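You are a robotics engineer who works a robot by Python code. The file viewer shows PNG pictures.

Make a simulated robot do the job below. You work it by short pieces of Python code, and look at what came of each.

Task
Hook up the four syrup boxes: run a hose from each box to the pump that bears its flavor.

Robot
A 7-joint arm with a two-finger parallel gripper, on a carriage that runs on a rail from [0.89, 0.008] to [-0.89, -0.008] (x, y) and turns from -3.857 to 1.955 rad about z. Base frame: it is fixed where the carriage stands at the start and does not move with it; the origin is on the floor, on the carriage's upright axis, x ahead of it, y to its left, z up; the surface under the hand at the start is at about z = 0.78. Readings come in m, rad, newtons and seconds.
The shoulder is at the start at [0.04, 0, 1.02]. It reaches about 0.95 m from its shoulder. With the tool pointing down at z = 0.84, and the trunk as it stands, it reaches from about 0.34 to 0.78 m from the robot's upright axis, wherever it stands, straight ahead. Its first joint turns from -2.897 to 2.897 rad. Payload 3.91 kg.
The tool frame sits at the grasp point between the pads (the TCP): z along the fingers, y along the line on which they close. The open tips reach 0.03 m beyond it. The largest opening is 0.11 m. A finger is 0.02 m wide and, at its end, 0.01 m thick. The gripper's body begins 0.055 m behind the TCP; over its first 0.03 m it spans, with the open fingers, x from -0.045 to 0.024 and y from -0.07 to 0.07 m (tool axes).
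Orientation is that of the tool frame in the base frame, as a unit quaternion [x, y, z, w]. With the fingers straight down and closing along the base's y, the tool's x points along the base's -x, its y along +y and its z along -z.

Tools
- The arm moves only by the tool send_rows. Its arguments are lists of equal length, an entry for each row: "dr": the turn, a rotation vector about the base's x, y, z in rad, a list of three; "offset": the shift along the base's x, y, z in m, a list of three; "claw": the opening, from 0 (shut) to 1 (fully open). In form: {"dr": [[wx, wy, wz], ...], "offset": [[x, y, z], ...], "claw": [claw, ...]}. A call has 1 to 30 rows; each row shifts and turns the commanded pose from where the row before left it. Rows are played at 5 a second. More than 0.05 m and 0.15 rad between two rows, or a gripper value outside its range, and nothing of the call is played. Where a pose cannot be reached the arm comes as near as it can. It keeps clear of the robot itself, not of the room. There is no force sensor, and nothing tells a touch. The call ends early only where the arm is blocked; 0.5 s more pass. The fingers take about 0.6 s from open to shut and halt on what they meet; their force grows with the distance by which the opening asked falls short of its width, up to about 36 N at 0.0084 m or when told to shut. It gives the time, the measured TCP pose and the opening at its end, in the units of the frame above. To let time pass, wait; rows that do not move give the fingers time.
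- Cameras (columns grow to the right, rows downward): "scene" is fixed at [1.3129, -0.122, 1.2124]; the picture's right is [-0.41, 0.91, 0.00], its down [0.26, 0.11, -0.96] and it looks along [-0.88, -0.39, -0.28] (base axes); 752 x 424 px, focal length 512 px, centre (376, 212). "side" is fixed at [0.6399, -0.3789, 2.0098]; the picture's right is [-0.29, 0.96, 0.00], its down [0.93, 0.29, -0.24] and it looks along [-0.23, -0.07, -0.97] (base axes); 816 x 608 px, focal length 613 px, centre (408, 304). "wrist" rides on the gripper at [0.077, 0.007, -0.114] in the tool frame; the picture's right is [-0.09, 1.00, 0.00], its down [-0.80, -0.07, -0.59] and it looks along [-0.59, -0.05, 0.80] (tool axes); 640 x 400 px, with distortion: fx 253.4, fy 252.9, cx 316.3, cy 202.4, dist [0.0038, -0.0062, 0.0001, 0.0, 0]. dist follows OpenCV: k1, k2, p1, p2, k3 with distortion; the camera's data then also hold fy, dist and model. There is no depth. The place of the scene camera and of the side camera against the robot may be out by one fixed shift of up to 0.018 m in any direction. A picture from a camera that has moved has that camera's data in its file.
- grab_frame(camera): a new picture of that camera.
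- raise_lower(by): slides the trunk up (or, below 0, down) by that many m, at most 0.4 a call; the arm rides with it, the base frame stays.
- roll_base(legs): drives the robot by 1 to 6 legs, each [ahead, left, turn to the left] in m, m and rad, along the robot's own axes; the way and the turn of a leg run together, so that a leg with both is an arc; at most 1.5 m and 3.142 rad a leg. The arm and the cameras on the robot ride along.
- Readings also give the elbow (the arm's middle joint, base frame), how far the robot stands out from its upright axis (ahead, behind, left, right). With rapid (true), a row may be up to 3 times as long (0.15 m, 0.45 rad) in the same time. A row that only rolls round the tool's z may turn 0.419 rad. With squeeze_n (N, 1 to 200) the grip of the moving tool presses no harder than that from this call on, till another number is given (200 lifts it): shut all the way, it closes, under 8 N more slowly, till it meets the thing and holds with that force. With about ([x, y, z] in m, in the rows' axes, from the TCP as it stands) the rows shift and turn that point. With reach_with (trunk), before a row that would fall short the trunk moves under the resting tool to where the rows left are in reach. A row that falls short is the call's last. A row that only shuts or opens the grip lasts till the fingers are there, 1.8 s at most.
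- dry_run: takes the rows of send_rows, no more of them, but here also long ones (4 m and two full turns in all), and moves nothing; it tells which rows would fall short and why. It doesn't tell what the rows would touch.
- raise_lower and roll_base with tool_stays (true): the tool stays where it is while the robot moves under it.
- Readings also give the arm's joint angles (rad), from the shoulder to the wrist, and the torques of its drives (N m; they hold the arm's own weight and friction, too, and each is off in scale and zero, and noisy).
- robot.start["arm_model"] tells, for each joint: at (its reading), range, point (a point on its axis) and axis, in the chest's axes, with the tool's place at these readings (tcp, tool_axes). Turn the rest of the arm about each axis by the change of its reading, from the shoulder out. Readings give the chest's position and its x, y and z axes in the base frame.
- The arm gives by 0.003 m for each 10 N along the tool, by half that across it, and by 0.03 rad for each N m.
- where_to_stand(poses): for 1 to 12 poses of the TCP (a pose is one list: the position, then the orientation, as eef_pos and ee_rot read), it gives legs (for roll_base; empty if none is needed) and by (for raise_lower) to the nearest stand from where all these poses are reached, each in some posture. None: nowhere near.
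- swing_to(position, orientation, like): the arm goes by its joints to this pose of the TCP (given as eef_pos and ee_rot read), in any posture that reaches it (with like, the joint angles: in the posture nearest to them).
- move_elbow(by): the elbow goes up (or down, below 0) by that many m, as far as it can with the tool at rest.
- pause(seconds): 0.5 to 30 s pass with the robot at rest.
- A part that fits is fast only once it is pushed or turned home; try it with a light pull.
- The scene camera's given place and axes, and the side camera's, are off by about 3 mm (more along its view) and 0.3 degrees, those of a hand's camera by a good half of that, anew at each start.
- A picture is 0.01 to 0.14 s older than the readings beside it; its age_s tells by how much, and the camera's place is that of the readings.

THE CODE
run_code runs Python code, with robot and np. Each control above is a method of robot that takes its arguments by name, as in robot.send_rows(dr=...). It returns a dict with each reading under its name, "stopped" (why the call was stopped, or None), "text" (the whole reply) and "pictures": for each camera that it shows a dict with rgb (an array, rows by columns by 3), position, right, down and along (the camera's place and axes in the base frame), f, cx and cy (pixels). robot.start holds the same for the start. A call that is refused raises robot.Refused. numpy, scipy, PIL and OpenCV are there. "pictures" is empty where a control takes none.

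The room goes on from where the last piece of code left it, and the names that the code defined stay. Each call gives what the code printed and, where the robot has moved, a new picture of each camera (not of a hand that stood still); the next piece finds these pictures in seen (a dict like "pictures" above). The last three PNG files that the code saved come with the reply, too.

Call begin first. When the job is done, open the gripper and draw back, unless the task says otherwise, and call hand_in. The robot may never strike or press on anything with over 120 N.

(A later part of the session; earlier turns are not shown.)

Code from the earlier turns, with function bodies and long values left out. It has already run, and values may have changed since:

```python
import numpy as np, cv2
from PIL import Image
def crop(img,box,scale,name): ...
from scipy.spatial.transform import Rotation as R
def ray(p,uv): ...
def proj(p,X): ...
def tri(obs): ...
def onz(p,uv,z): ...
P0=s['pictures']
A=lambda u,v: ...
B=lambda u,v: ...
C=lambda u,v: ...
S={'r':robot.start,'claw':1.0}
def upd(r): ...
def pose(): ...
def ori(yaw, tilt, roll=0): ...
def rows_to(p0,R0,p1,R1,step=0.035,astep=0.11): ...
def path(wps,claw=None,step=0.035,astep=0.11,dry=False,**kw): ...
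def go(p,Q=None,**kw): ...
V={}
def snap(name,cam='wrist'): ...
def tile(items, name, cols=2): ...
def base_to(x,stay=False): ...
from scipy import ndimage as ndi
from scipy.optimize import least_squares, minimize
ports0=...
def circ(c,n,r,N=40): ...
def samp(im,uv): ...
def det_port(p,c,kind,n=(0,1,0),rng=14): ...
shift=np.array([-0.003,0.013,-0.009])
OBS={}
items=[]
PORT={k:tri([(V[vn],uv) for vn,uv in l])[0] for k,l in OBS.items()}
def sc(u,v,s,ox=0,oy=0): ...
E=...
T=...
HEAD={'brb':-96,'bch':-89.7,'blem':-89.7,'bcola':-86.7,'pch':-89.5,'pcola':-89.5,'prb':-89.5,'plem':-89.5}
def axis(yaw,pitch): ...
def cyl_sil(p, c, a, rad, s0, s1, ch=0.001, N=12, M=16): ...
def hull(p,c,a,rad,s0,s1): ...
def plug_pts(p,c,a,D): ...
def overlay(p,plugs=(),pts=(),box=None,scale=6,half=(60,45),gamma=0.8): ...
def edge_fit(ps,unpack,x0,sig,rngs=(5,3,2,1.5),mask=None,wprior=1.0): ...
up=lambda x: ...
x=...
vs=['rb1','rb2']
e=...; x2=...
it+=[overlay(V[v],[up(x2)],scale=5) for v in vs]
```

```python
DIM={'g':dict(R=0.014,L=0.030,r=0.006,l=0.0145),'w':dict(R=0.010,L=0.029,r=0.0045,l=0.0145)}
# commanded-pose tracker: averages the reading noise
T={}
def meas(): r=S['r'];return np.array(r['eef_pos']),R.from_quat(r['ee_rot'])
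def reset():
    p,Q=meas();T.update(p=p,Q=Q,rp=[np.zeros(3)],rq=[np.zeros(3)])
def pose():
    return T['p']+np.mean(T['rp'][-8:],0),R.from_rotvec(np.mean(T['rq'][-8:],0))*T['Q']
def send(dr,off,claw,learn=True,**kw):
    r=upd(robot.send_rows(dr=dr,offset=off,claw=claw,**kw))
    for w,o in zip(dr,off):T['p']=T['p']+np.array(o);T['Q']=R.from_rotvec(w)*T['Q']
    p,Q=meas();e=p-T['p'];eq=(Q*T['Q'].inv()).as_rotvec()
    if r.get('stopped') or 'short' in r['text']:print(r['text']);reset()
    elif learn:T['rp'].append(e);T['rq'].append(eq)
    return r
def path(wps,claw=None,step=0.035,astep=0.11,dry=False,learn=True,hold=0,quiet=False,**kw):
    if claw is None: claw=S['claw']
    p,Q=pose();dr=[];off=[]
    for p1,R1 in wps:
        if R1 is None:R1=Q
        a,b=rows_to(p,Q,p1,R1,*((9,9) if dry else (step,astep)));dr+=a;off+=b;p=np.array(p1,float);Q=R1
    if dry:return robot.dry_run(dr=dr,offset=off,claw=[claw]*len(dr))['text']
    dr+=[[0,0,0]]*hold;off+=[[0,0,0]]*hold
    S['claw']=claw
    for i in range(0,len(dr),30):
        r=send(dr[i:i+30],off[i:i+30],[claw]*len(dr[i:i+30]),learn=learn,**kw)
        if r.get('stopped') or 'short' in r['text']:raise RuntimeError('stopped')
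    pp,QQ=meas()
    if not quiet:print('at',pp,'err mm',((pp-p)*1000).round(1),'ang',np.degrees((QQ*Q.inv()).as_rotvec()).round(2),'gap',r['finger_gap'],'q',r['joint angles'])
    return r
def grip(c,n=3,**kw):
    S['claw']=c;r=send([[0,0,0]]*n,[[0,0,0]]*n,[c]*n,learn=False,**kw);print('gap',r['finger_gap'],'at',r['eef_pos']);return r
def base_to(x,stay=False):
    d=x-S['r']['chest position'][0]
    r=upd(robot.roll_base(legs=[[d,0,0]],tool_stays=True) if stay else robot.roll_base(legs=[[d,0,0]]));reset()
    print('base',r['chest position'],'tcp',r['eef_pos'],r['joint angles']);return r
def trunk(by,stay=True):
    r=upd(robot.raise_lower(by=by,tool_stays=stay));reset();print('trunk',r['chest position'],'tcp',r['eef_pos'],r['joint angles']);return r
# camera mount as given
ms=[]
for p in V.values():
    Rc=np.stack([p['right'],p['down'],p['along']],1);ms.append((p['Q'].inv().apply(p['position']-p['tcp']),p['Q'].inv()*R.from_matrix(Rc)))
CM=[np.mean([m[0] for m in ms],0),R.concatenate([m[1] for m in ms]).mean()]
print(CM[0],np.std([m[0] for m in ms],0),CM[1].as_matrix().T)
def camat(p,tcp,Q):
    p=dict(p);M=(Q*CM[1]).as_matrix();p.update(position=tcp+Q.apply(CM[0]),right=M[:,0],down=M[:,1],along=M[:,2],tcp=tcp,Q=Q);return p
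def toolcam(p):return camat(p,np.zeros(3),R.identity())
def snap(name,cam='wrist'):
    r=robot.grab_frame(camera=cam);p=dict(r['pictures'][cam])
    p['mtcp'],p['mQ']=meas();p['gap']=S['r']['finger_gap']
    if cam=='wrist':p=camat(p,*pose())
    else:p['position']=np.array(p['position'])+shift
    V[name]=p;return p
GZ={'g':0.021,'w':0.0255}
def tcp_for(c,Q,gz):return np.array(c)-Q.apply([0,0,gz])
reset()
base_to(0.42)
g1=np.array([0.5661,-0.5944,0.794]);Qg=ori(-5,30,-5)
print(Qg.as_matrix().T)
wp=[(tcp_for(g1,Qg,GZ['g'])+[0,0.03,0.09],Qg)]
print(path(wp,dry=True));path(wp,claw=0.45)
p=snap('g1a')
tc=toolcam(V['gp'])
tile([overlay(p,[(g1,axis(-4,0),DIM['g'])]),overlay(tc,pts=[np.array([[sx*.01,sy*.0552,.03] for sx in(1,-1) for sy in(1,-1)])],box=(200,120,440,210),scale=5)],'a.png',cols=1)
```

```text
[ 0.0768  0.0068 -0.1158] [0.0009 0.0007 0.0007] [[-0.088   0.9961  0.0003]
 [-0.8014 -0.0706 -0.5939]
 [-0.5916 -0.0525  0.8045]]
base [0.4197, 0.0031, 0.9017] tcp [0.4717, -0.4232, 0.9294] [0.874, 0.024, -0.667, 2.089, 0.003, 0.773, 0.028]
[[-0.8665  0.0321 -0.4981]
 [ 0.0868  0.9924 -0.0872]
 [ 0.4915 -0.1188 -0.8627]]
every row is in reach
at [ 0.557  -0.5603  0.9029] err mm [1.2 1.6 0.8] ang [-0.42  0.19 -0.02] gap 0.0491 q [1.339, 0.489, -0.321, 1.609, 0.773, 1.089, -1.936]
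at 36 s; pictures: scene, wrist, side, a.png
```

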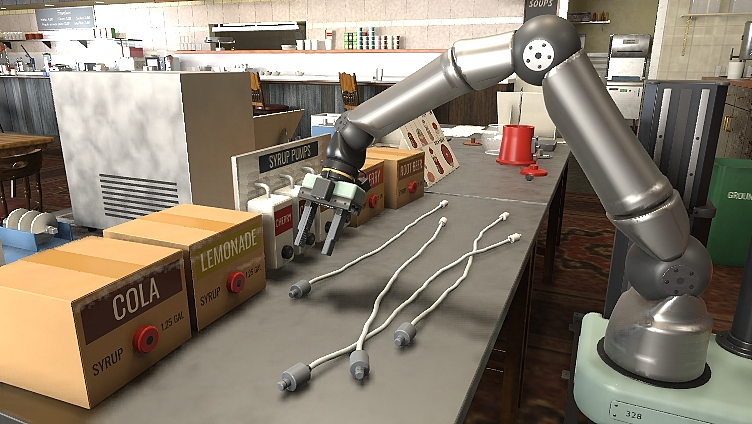

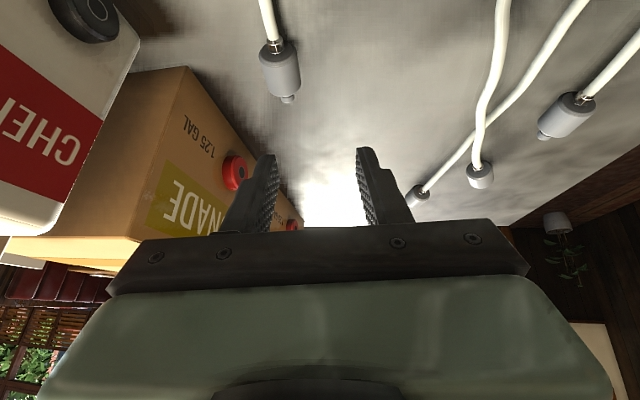

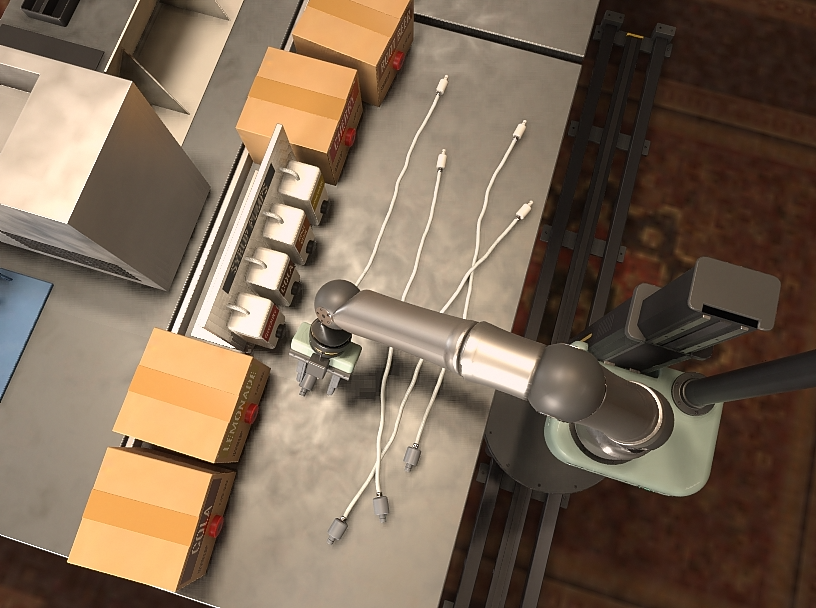

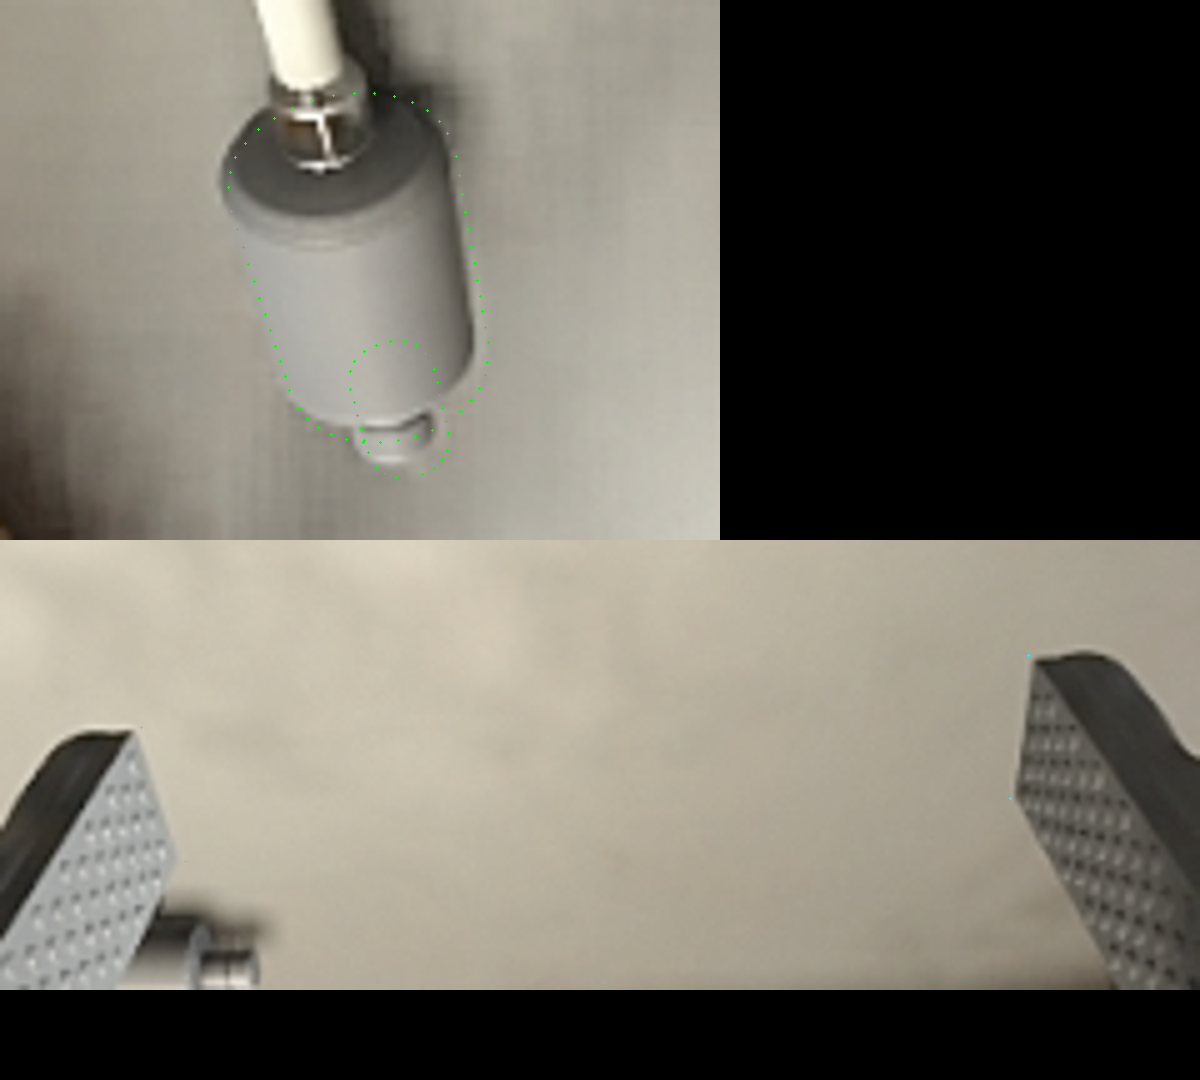

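```python
for (k,p),m in zip(V.items(),ms):print(k,(m[0]*1000).round(1),np.degrees((m[1]*CM[1].inv()).as_rotvec()).round(2))
r=robot.grab_frame(camera='wrist');print(r['text']);print({k:v for k,v in r['pictures']['wrist'].items() if k!='rgb'})
r=robot.grab_frame(camera='wrist');print({k:v for k,v in r['pictures']['wrist'].items() if k!='rgb'})
print(S['r']['eef_pos'],V['g1a']['position'],pose()[0])
fo=[sc(133,731-540,5,-1000,-600),sc(176,857-540,5,-1000,-600),sc(1034,660-540,5,-1000,-600),sc(1015,795-540,5,-1000,-600)]
Xf=np.array([[.01,-.0552,.03],[-.01,-.0552,.03],[.01,.0552,.03],[-.01,.0552,.03]])
def rs(x):
    q=dict(toolcam(V['gp']));q['position']=x;return (proj(q,Xf)-np.array(fo)).ravel()
o=least_squares(rs,CM[0]);print(o.x,o.fun)
```

```text
rb1 [  76.3    6.9 -115.6] [ 0.07 -0.03 -0.03]
rb2 [  77.2    6.1 -115.3] [0.01 0.08 0.09]
ch1 [  77.5    7.1 -115.4] [ 0.09 -0.01 -0.09]
ch2 [  76.5    7.1 -115.5] [0.11 0.   0.04]
ch3 [  76.3    6.  -114.5] [-0.02  0.03  0.09]
pl1 [  77.5    5.3 -115.7] [ 0.12 -0.06  0.14]
pr1 [  76.5    6.5 -116.6] [-0.01  0.08  0.06]
pc1 [  74.6    7.  -116.9] [0.03 0.05 0.06]
ph1 [  75.7    6.8 -116.3] [-0.04  0.15  0.14]
pp1 [  77.8    7.  -116. ] [-0.19 -0.1  -0.17]
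bl0 [  76.3    8.  -117.3] [-0.06  0.01 -0.02]
bl1 [  76.4    6.  -115.3] [0.   0.15 0.01]
bl2 [  77.8    7.8 -114.9] [-0.12 -0.09 -0.15]
bl3 [  77.2    7.  -115.1] [ 0.15 -0.09  0.  ]
bc2 [  76.9    6.7 -116.5] [-0.04  0.   -0.08]
bc1 [  77.8    7.2 -115.3] [-0.06 -0.04  0.08]
bc3 [  76.     6.3 -115.3] [-0.05 -0.04 -0.09]
gp [  78.1    7.7 -116.7] [ 0.01 -0.11 -0.07]
taken
{'position': array([ 0.4343, -0.5378,  0.964 ]), 'right': array([ 0.165 ,  0.985 , -0.0504]), 'down': array([ 0.396 , -0.0193,  0.9181]), 'along': array([ 0.9033, -0.1715, -0.3932]), 'f': 253.4, 'cx': 316.3, 'cy': 202.4, 'fy': 252.9, 'dist': array([ 0.0038, -0.0062,  0.0001,  0.    ,  0.    ]), 'model': 'radial', 'age_s': 0.04}
{'position': array([ 0.4343, -0.5378,  0.964 ]), 'right': array([ 0.165 ,  0.985 , -0.0504]), 'down': array([ 0.396 , -0.0193,  0.9181]), 'along': array([ 0.9033, -0.1715, -0.3932]), 'f': 253.4, 'cx': 316.3, 'cy': 202.4, 'fy': 252.9, 'dist': array([ 0.0038, -0.0062,  0.0001,  0.    ,  0.    ]), 'model': 'radial', 'age_s': 0.04}
[0.557, -0.5603, 0.9029] [ 0.4336 -0.5379  0.9637] [ 0.5564 -0.5611  0.9025]
[ 0.0758  0.0069 -0.1137] [ 0.0289 -0.695   0.3491  1.173  -0.1884 -1.2034 -0.1642  0.886 ]
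at 36 s; pictures: none, as the robot has not moved
```

```python
CM[0]=np.array([0.0765,0.0068,-0.1150])
def snap(name,cam='wrist'):
    r=robot.grab_frame(camera=cam);p=dict(r['pictures'][cam])
    p['mtcp'],p['mQ']=meas();p['gap']=S['r']['finger_gap']
    if cam=='wrist':
        Q2=R.from_matrix(np.stack([p['right'],p['down'],p['along']],1))*CM[1].inv();t2=np.array(p['position'])-Q2.apply([0.0768,0.0068,-0.1158])
        t,Q=pose();p=camat(p,(2*t+t2+p['mtcp'])/4,R.concatenate([Q,Q,Q2,p['mQ']]).mean())
    else:p['position']=np.array(p['position'])+shift
    V[name]=p;return p
def fit_table(ps,kind,c0,yaw0,rngs=(6,4,3,2),mask=None,sp=3,sz=0.0005):
    D=DIM[kind];up=lambda x:(x[:3],axis(x[3],x[4]),D)
    x,e=edge_fit(ps,up,[c0[0],c0[1],0.780+D['R'],yaw0,0],[.02,.02,sz,20,sp],rngs=rngs,mask=mask);print('fit',x,round(e,2));return x,up(x)
GZ={'g':0.024,'w':0.026}
Qg=ori(-6,30,-3)
print(np.array([tcp_for(g1,Qg,GZ['g'])+Qg.apply([x,y,z]) for x,y,z in [(.024,-.07,-.055),(.024,-.07,-.085),(-.045,-.07,-.055),(.01,.022,.03),(.01,.03,.03)]]))
go(tcp_for(g1,Qg,GZ['g'])+[0,0,0.035],Qg,claw=0.4,step=0.02)
p=snap('g1b')
x,pl=fit_table([p],'g',g1,-4)
tile([overlay(p,[pl])],'a.png')
```

```text
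[[ 0.4991 -0.6547  0.854 ]
 [ 0.4844 -0.6518  0.8799]
 [ 0.5588 -0.6591  0.8885]
 [ 0.5627 -0.5725  0.7827]
 [ 0.5635 -0.5645  0.7822]]
at [ 0.5538 -0.591   0.8497] err mm [-0.5  1.1 -0.1] ang [-0.19 -0.11  0.16] gap 0.0441 q [1.377, 0.637, -0.297, 1.52, 0.813, 1.08, -1.953]
fit [ 0.5663 -0.5963  0.7933 -5.8759 -2.7749] 0.31
at 37 s; pictures: scene, wrist, side, a.png
```

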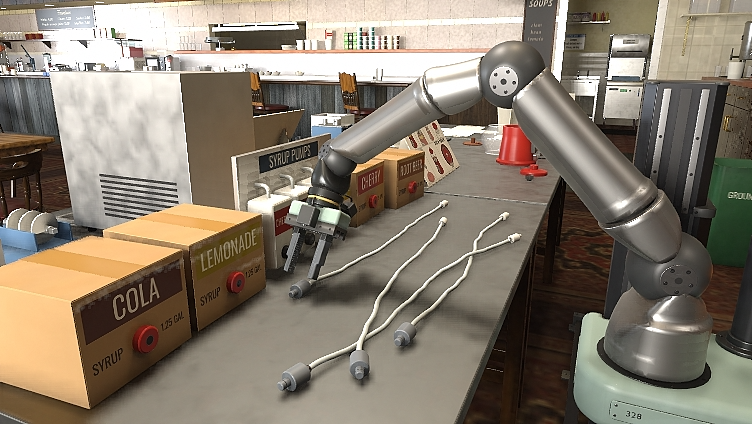

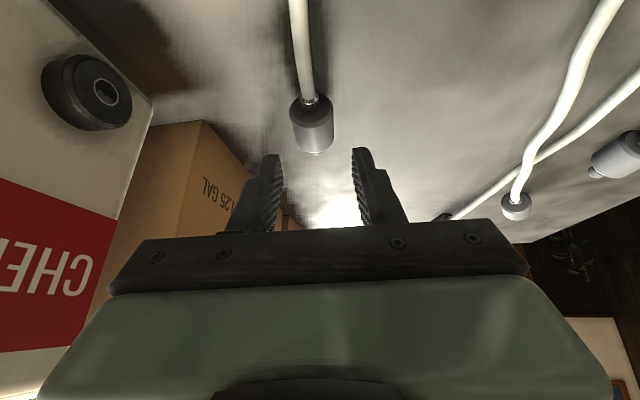

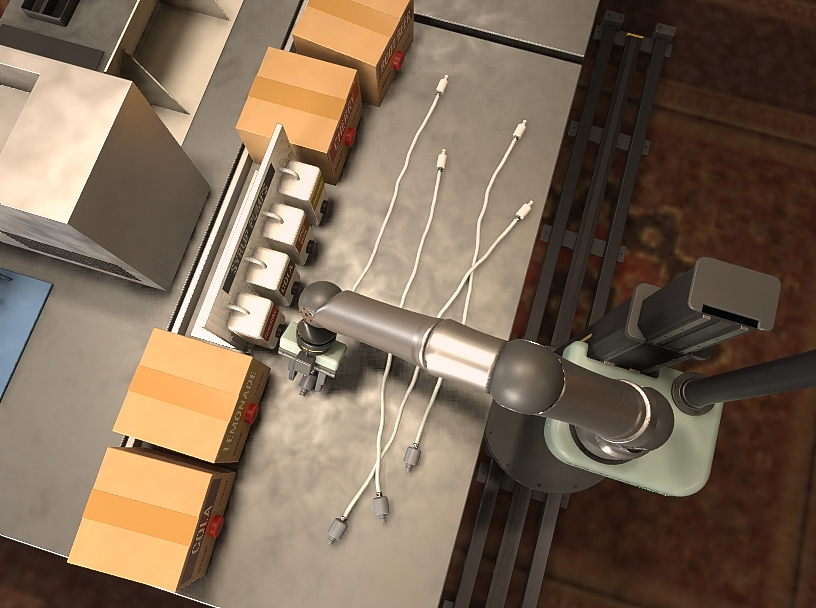

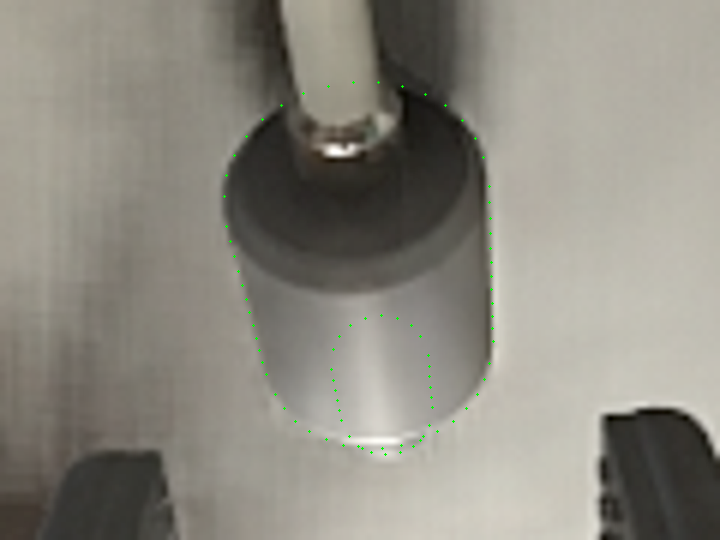

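```python
g1=np.array([0.566,-0.5958,0.794])
go(tcp_for(g1,Qg,GZ['g']),Qg,step=0.01)
p=snap('g1c');x,pl=fit_table([p],'g',g1,-5)
grip(0.0,n=5)
p2=snap('g1d');Gp,GQ=pose()
go(Gp+[0,0.01,0.05],step=0.015)
p3=snap('g1e')
ct=p['Q'].inv().apply(pl[0]-p['tcp']);at=p['Q'].inv().apply(axis(x[3],0));print(ct,at)
tile([overlay(toolcam(q),[(ct,at,DIM['g'])]) for q in(p,p2,p3)],'a.png',cols=3)
```

```text
at [ 0.5531 -0.5936  0.8149] err mm [-1.1 -0.1  0.1] ang [-0.16 -0.11  0.05] gap 0.0441 q [1.391, 0.684, -0.276, 1.541, 0.845, 1.026, -2.004]
fit [ 0.5666 -0.5967  0.7935 -5.9667 -1.8849] 0.24
gap 0.0263 at [0.5525, -0.593, 0.815]
at [ 0.5544 -0.584   0.8645] err mm [ 0.5 -0.5 -0.3] ang [0.36 0.14 0.04] gap 0.0263 q [1.374, 0.602, -0.298, 1.532, 0.791, 1.098, -1.929]
[-0.0007 -0.0009  0.0248] [-0.8653  0.0006  0.5013]
at 41 s; pictures: scene, wrist, side
```

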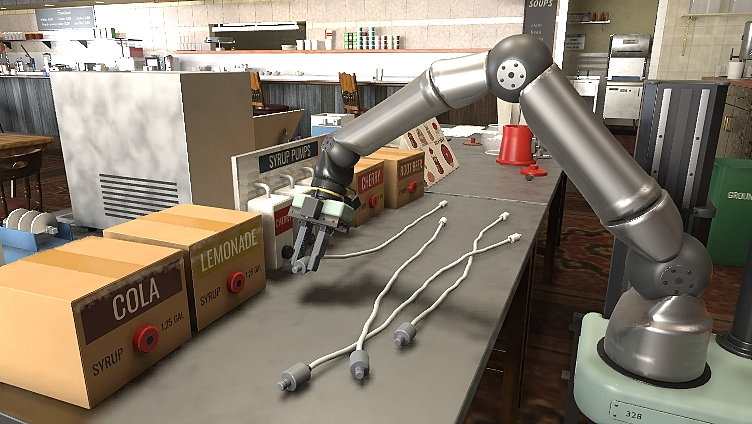

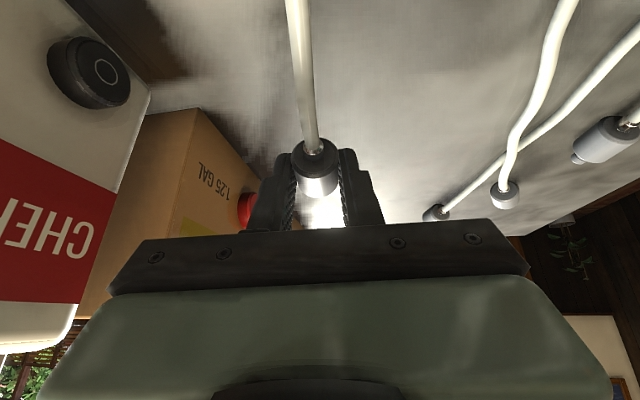

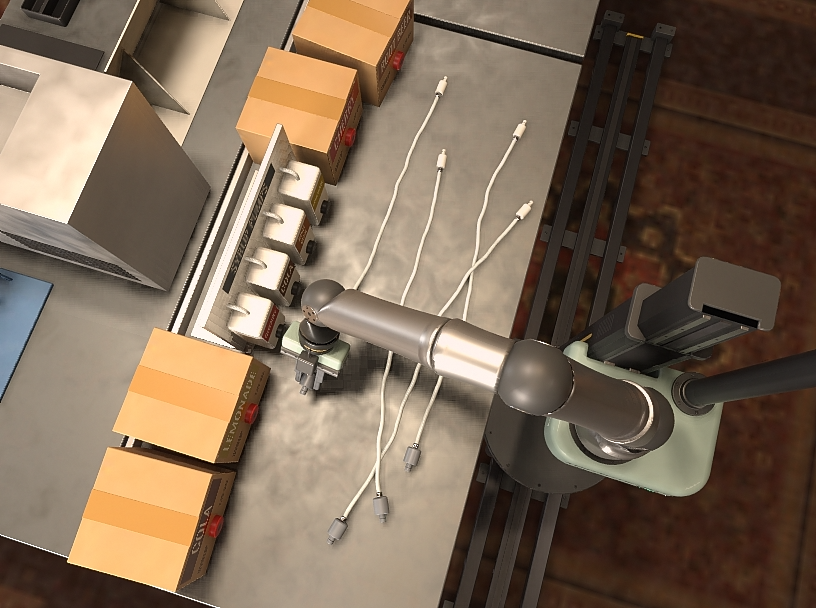

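```python
def fit_hand(p,kind,c0,pitch0=30,mask=None,rngs=(3,2,1.5)):
    D=DIM[kind];tc=toolcam(p)
    up=lambda x:(x[:3],np.array([-np.cos(np.radians(x[3])),np.sin(np.radians(x[4])),np.sin(np.radians(x[3]))]),D)
    x,e=edge_fit([tc],up,[*c0,pitch0,0],[.002,.002,.002,4,1],rngs=rngs,mask=mask);print('hand',x,round(e,2));return up(x)
hs_=[fit_hand(q,'g',ct) for q in(p,p2,p3)]
tile([overlay(toolcam(q),[(ct,at,DIM['g'])],half=(40,45),scale=8) for q in(p,p2,p3)]+[overlay(toolcam(q),[h],half=(40,45),scale=8) for q,h in zip((p,p2,p3),hs_)],'a.png',cols=3)
```

```text
hand [-0.001  -0.0009  0.0253 31.2139  0.1526] 0.15
hand [-0.0006 -0.0003  0.0255 31.8406 -0.8111] 0.38
hand [-0.0003 -0.0002  0.0248 33.2496 -0.3887] 0.38
at 41 s; pictures: a.png
```

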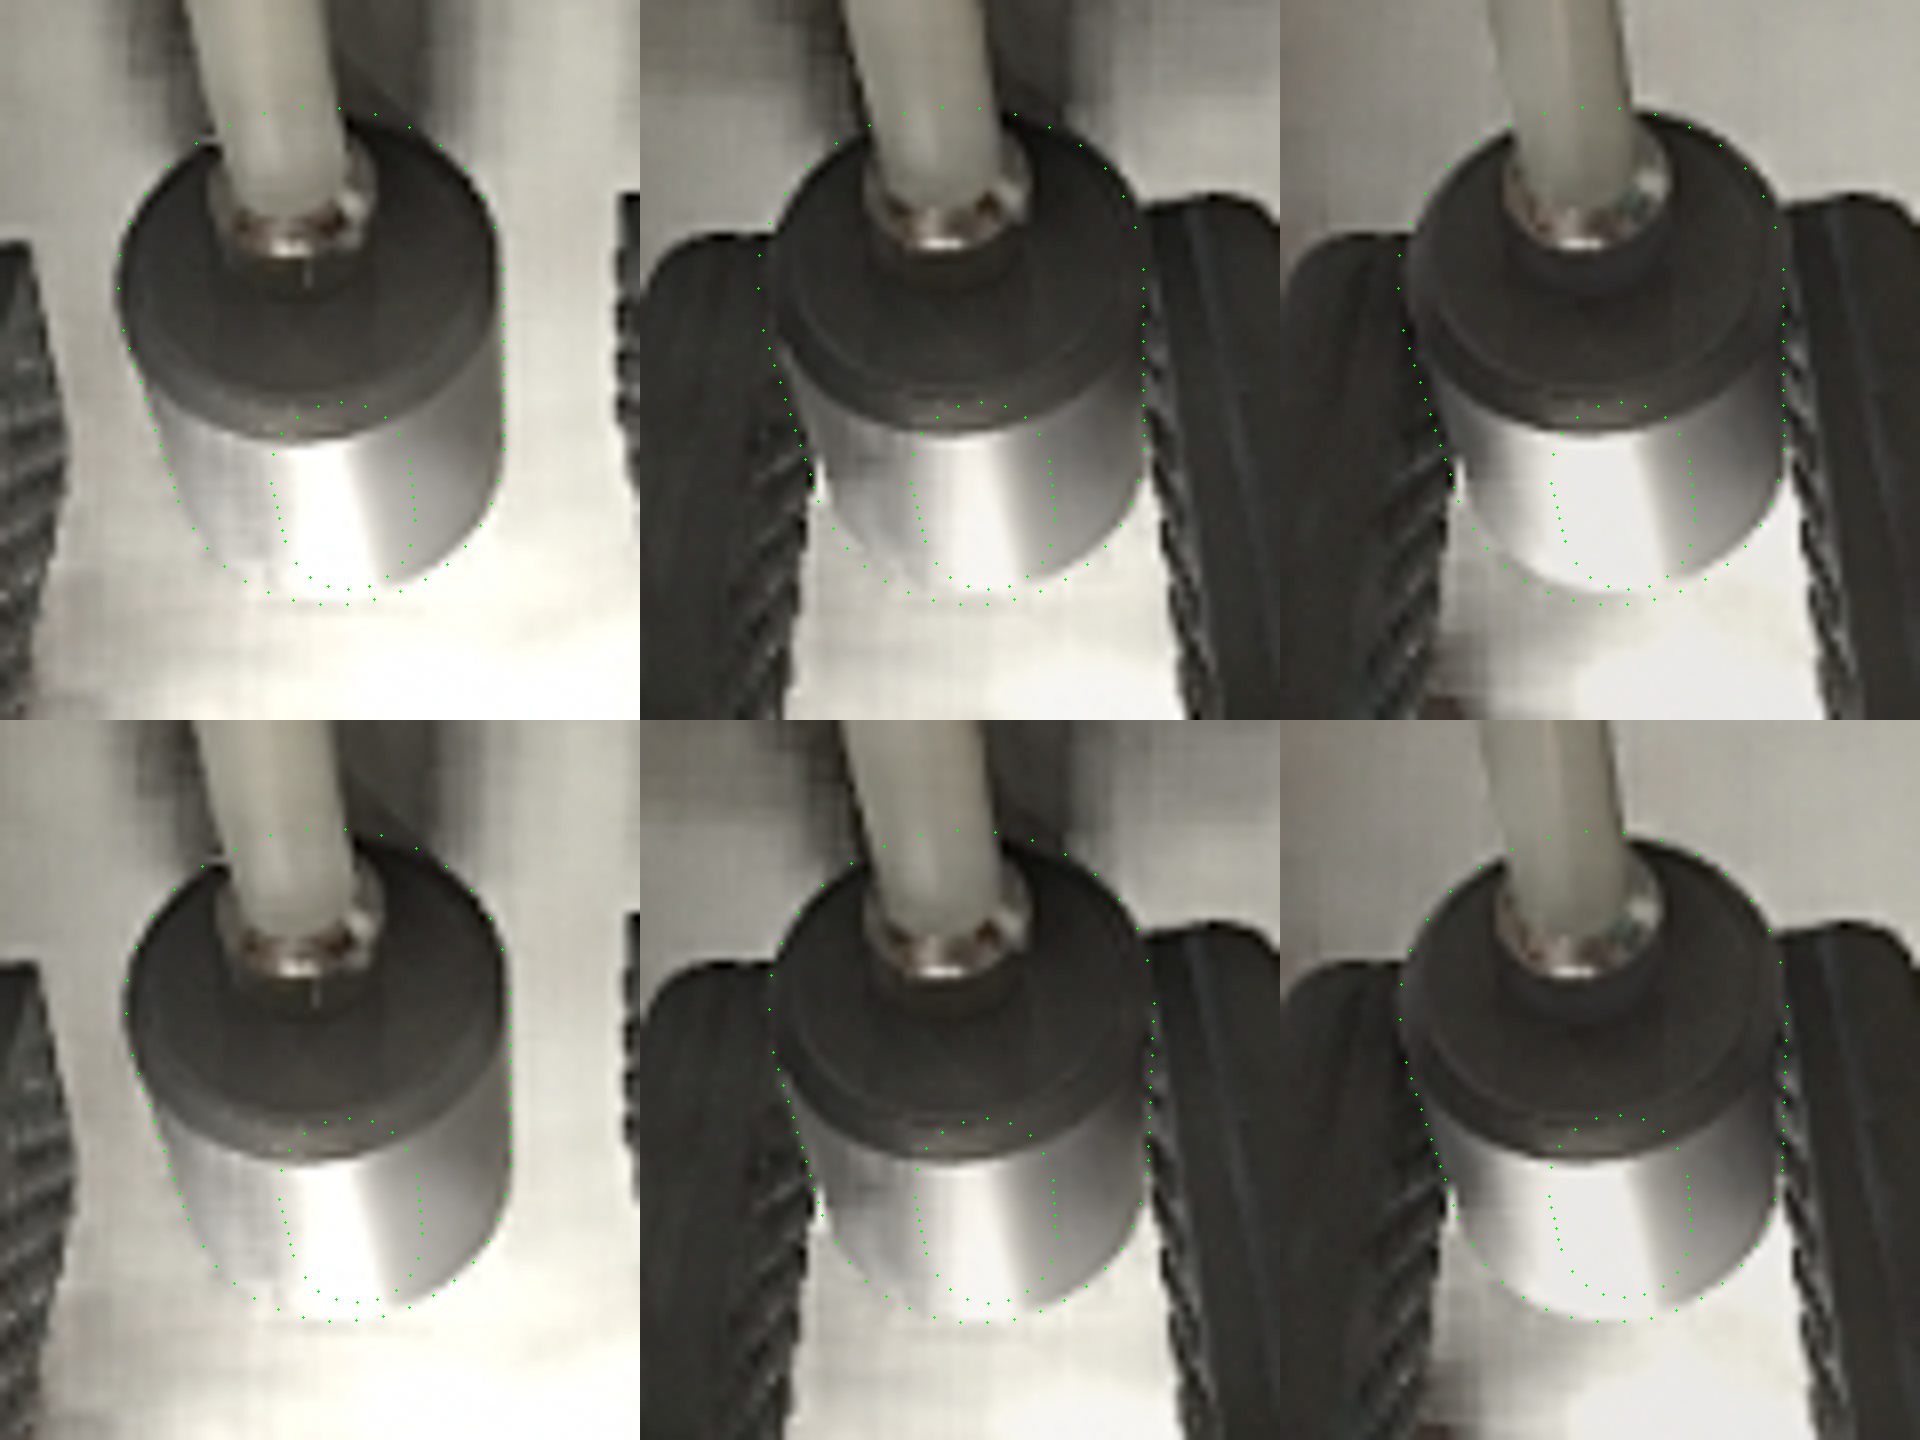

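```python
H={}
def set_hand(kind,c,pitch):H.update(kind=kind,c=np.array(c,float),pitch=pitch)
def port_pose(k,d,P=None):
    # TCP pose with the plug's shoulder d from the port face (d=0: home)
    D=DIM[H['kind']];Q=ori(HEAD[k],H['pitch']);a=axis(HEAD[k],0);P=PORT[k] if P is None else P
    return P-a*(d+D['L']/2)-Q.apply(H['c']),Q
def see_port(k,name):
    p=snap(name);n=-axis(HEAD[k],0);o=det_port(p,PORT[k],k[0],n=n,rng=6)
    ro,rd=ray(p,o[0]);X=ro+rd*((PORT[k]-ro)@n)/(rd@n)
    print('port seen',X,'diff mm',((X-PORT[k])*1000).round(1),'score',round(o[1],2));return p,X
def held(p):
    return (p['tcp']+p['Q'].apply(H['c']),p['Q'].apply([-np.cos(np.radians(H['pitch'])),0,np.sin(np.radians(H['pitch']))]),DIM[H['kind']])
def show_port(p,k,X,scale=8):
    return overlay(p,[held(p)],pts=[circ(X,-axis(HEAD[k],0),0.0072 if k[0]=='b' else 0.0055),circ(X,-axis(HEAD[k],0),0.019 if k[0]=='b' else 0.0145)],box=(275,130,360,235),scale=scale)
set_hand('g',[-0.0005,-0.0002,0.025],30.5)
k='blem';pp,Qp=port_pose(k,0.05)
wp=[(np.array([0.61,-0.555,0.87]),ori(-45,30)),(np.array([0.656,-0.56,0.865]),Qp),(pp,Qp)]
print(path(wp,dry=True));path(wp,step=0.02,astep=0.08)
p,X=see_port(k,'i1a')
tile([show_port(p,k,X)],'a.png')
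```

```text
every row is in reach
at [ 0.6551 -0.5849  0.8523] err mm [-1.  -0.4  1. ] ang [ 0.17  0.02 -0.22] gap 0.0263 q [0.548, 0.67, -0.894, 1.726, 0.684, 0.51, -0.148]
port seen [ 0.6565 -0.6626  0.8301] diff mm [0.2 0.  0.1] score 0.26
at 45 s; pictures: scene, wrist, side, a.png
```

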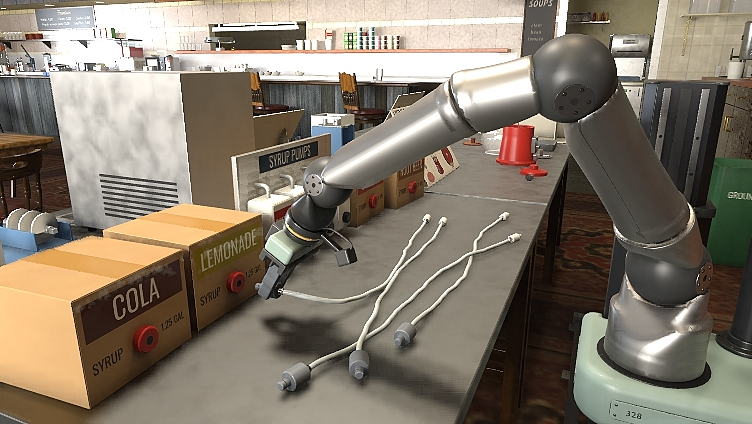

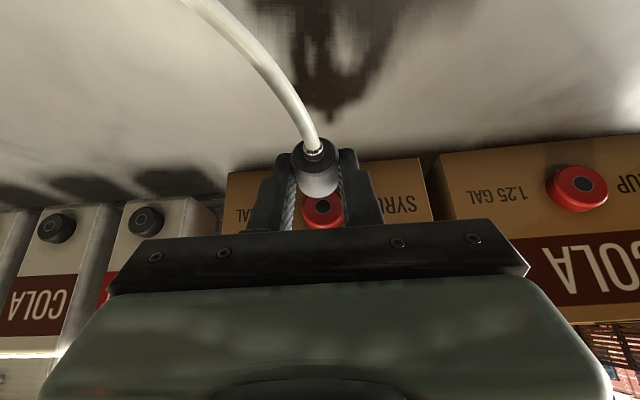

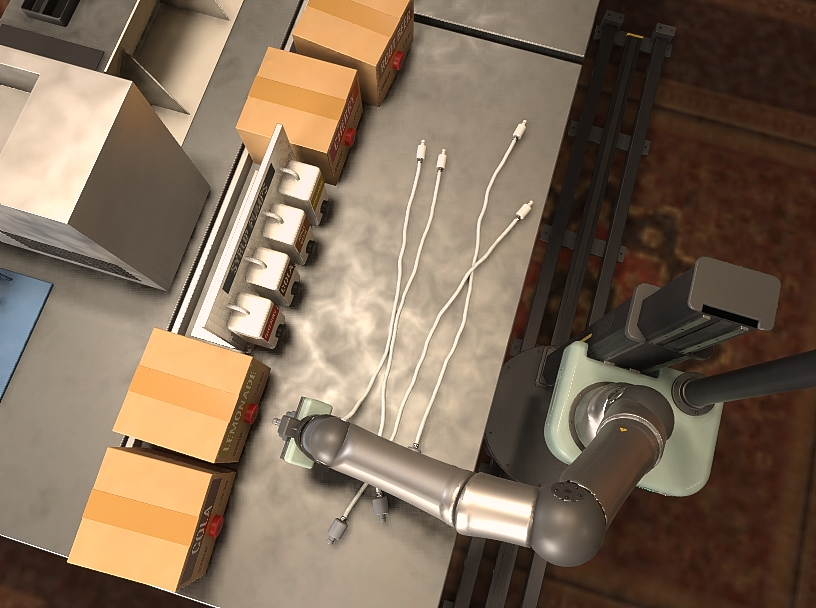

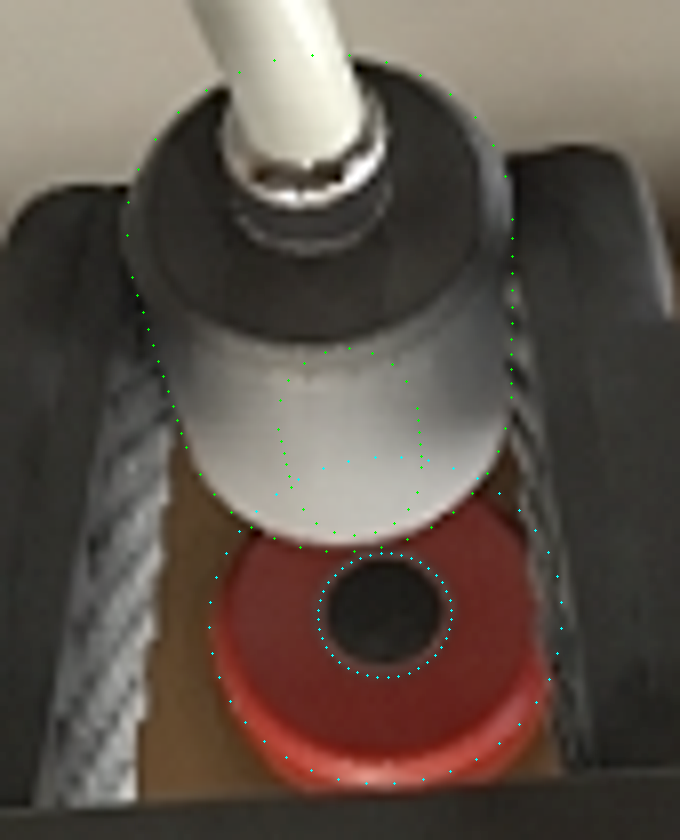

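```python
AM=robot.start['arm_model']
def fk(q):
    Rc=R.identity();t=np.zeros(3);ax=[];pt=[]
    for i in range(7):
        a=Rc.apply(np.array(AM['axis'][i])/np.linalg.norm(AM['axis'][i]));p=Rc.apply(AM['point'][i])+t;ax.append(a);pt.append(p)
        Ri=R.from_rotvec(a*(q[i]-AM['at'][i]));Rc=Ri*Rc;t=Ri.apply(t-p)+p
    return Rc.apply(AM['tcp'])+t,Rc*R.from_matrix(np.array(AM['tool_axes']).T),np.array(ax),np.array(pt)
def force(r,r0):
    tcp,Q,ax,pt=fk(r['joint angles']);X=tcp+Q.apply([0,0,0.025]);J=np.cross(ax,X-pt)
    dt=np.array(r['joint torques'])-np.array(r0['joint torques'])
    return np.linalg.lstsq(J,dt,rcond=None)[0]
def push(k,ds,P=None,r0=None,step=0.003,tag='s',fmax=30):
    out=[]
    for d in ds:
        pp,Qp=port_pose(k,d,P);r=go(pp,Qp,step=step,learn=(d>0.016),quiet=True)
        if r0 is None:r0=r
        p=snap(f'{tag}{d}');out.append(p);F=force(r,r0)
        e=(p['mtcp']-pp)*1000
        print(f'd={d*1000:.0f} err',e.round(1),'ang',np.degrees((p['mQ']*Qp.inv()).as_rotvec()).round(2),'F',F.round(1),'gap',r['finger_gap'],'tq',r['joint torques'])
        if np.linalg.norm(F)>fmax:print('force limit');break
    return out,r0
o,r0=push('blem',[0.025,0.018,0.012,0.007])
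tile([overlay(q,[held(q)],pts=[circ(PORT['blem'],[0,1,0],0.0175)],box=(275,130,360,235),scale=5) for q in o],'a.png',cols=4)
```

```text
d=25 err [-0.9  0.3  0.4] ang [-0.09 -0.04 -0.12] F [0. 0. 0.] gap 0.0263 tq [-0.52, -19.41, -5.18, -6.93, 0.17, -0.44, 0.11]
d=18 err [-1.1 -0.3  1.1] ang [-0.09 -0.04 -0.12] F [-0.5  0.8  0.9] gap 0.0263 tq [-0.43, -19.85, -5.51, -6.81, 0.07, -0.61, 0.07]
d=12 err [-1.   0.   0.2] ang [ 0.01 -0.02 -0.38] F [-0.1  1.3  1.7] gap 0.0263 tq [-0.69, -20.38, -5.33, -7.01, 0.17, -0.71, 0.03]
d=7 err [-0.1  1.3 -1. ] ang [ 0.34  0.16 -0.34] F [ 1.7 -2.   3.9] gap 0.0263 tq [-1.29, -21.69, -5.75, -9.41, 0.47, -1.29, 0.03]
at 50 s; pictures: scene, wrist, side, a.png
```

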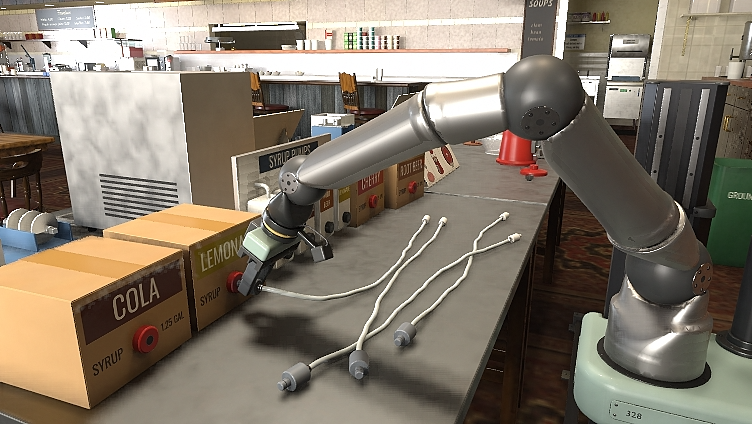

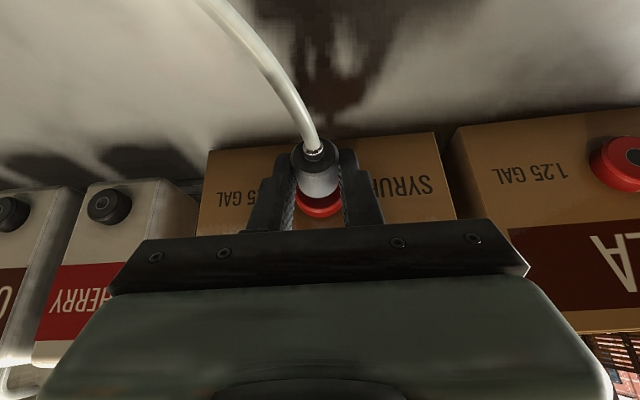

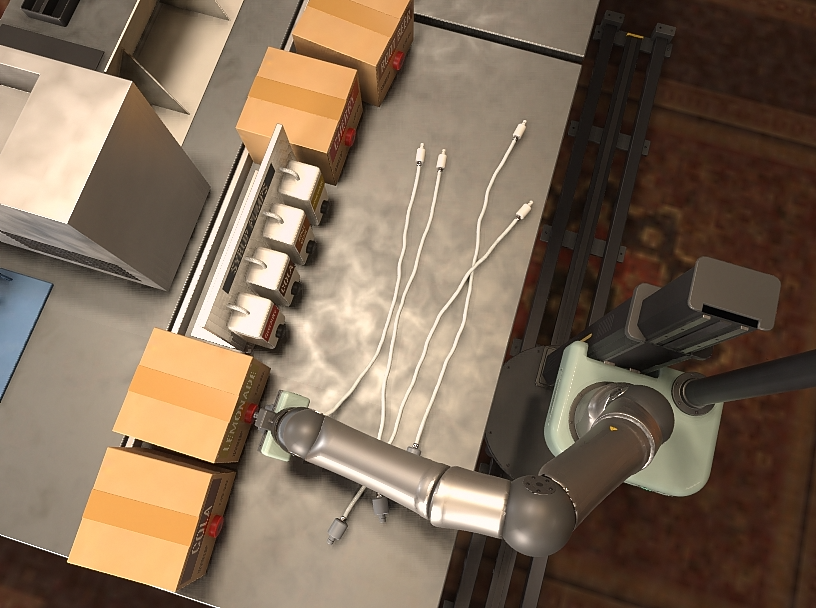

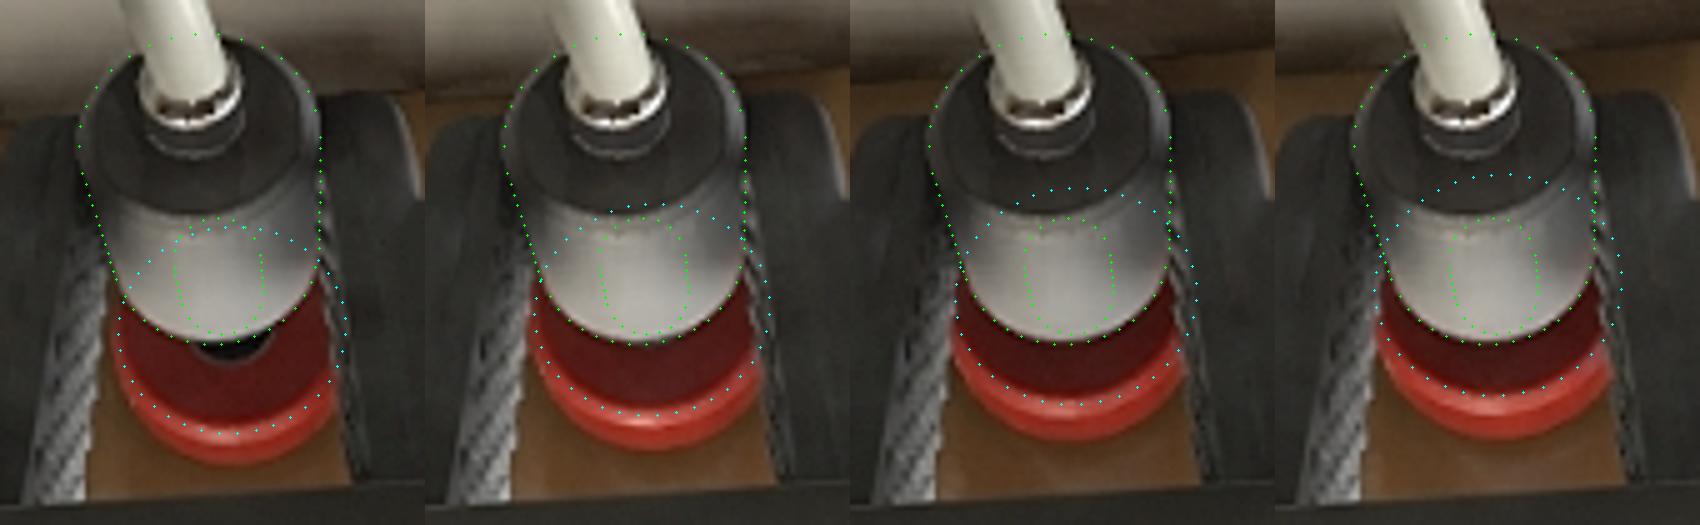

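```python
o,_=push('blem',[0.004,0.001,-0.002],r0=r0)
tile([overlay(q,[held(q)],pts=[circ(PORT['blem'],[0,1,0],0.0175)],box=(275,130,360,235),scale=5) for q in o],'a.png',cols=4)
sd=snap('sd','side');scn=snap('sc','scene')
tile([(sd['rgb'],(225,380,305,450),10),(scn['rgb'],(205,245,285,315),10)],'b.png')
```

```text
d=4 err [ 1.1 -0.1  0.4] ang [ 0.07  0.08 -0.32] F [ 1.7 -1.8  3.3] gap 0.0263 tq [-1.4, -21.44, -5.52, -8.99, 0.4, -1.47, 0.05]
d=1 err [-0.3  2.1 -0.8] ang [ 0.34  0.   -0.3 ] F [ 1.3 -3.5  3.9] gap 0.0263 tq [-0.98, -21.63, -6.59, -9.69, 0.23, -1.68, 0.05]
d=-2 err [-1.   2.7 -0.3] ang [ 0.68  0.14 -0.42] F [ 2.5 -9.1  3.3] gap 0.0263 tq [-0.61, -21.62, -6.79, -11.47, 0.44, -2.5, 0.09]
at 51 s; pictures: scene, wrist, side, a.png, b.png
```

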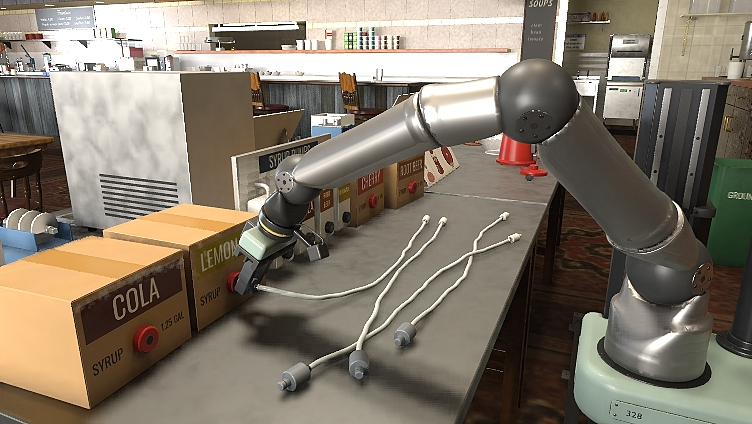

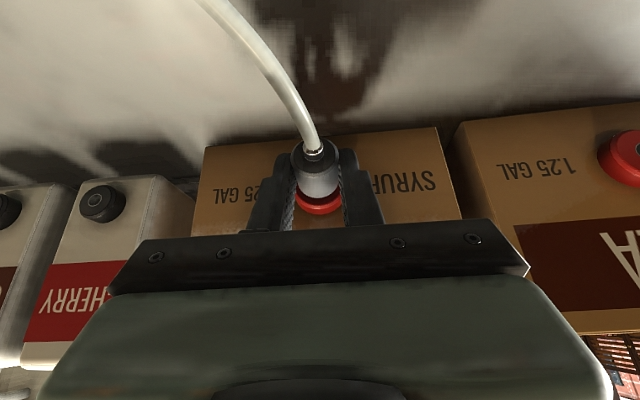

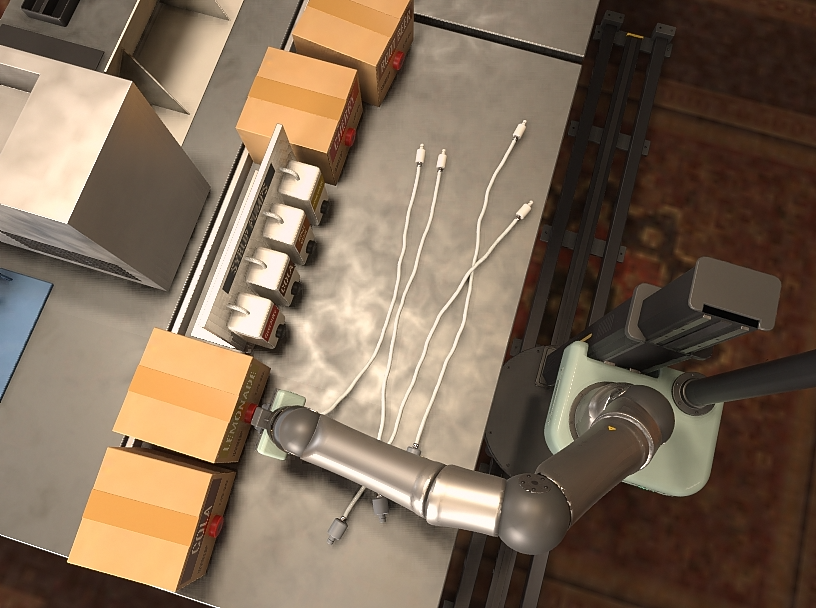

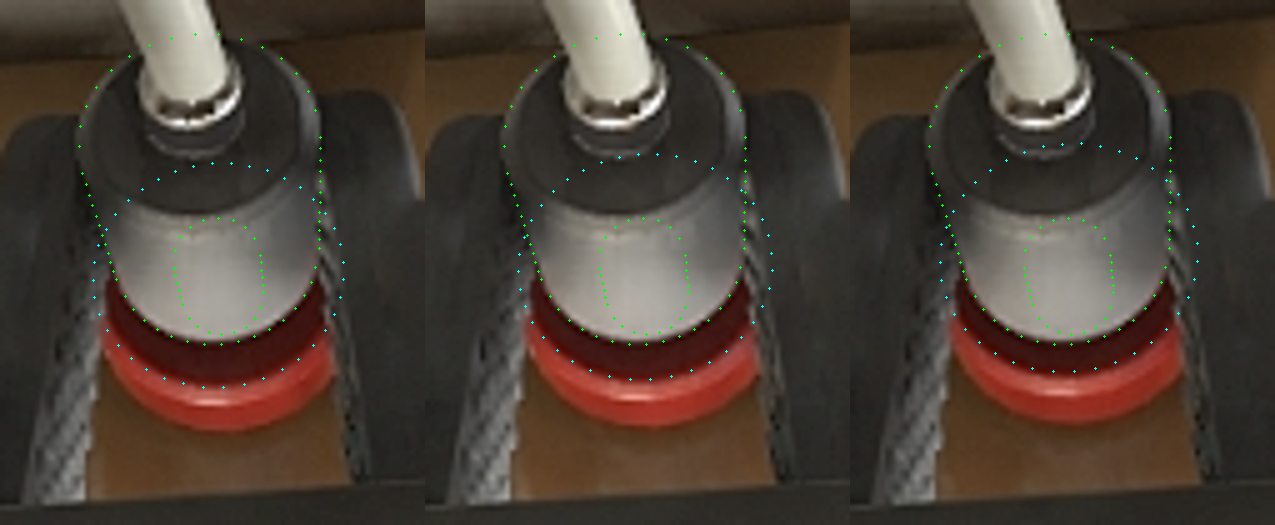

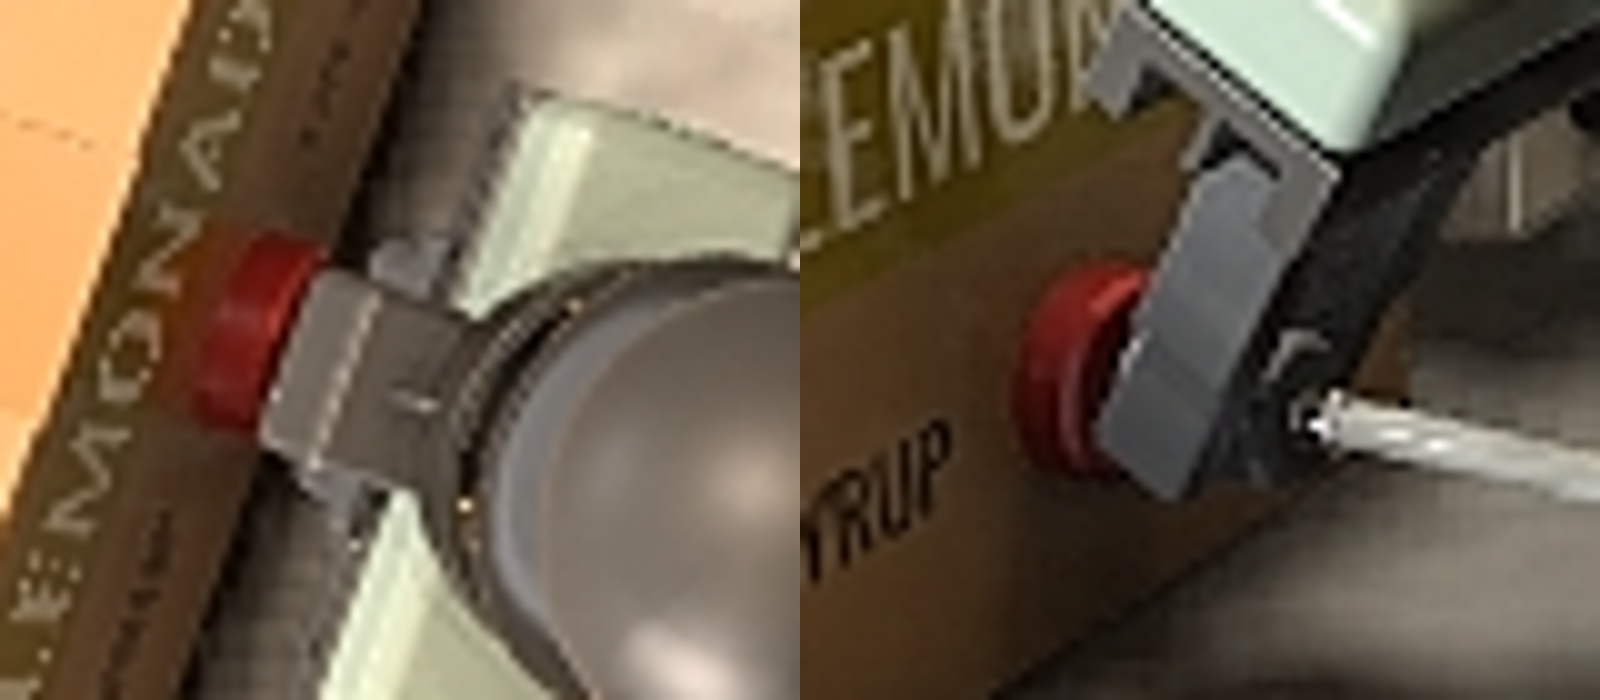

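```python
def rim_row(p,kind='b'):
    im=np.asarray(p['rgb']).astype(float)[195:228,317:324].mean(1)
    f=(im[:,0]-im[:,1])/(im[:,0]+im[:,1]+20) if kind=='b' else -np.log(im.mean(1)+10)
    g=-np.diff(f);j=np.argmax(g[5:])+5;w=np.clip(g[j-2:j+3],0,None);return 195+.5+(np.arange(j-2,j+3)[:len(w)]*w).sum()/w.sum()
o,_=push('blem',[-0.004,-0.006],r0=r0,fmax=22)
for n in ['s0.025','s0.018','s0.012','s0.007','s0.004','s0.001','s-0.002','s-0.004','s-0.006']:
    if n in V:print(n,round(rim_row(V[n]),2))
tile([overlay(q,[held(q)],pts=[circ(PORT['blem'],[0,1,0],0.0175)],box=(275,130,360,235),scale=5) for q in o],'a.png',cols=4)
```

```text
d=-4 err [-0.1  4.  -0.5] ang [ 0.86  0.   -0.3 ] F [  1.7 -10.7   5. ] gap 0.0263 tq [0.5, -22.87, -7.52, -12.13, 0.47, -3.36, 0.03]
d=-6 err [-0.4  3.6 -1.7] ang [ 0.58  0.08 -0.32] F [ 1.1 -7.2  3.6] gap 0.0263 tq [0.41, -22.07, -6.53, -10.38, 0.52, -2.59, 0.02]
s0.025 215.13
s0.018 219.98
s0.012 209.35
s0.007 208.69
s0.004 216.07
s0.001 215.2
s-0.002 204.95
s-0.004 204.57
s-0.006 202.77
at 52 s; pictures: scene, wrist, side, a.png
```

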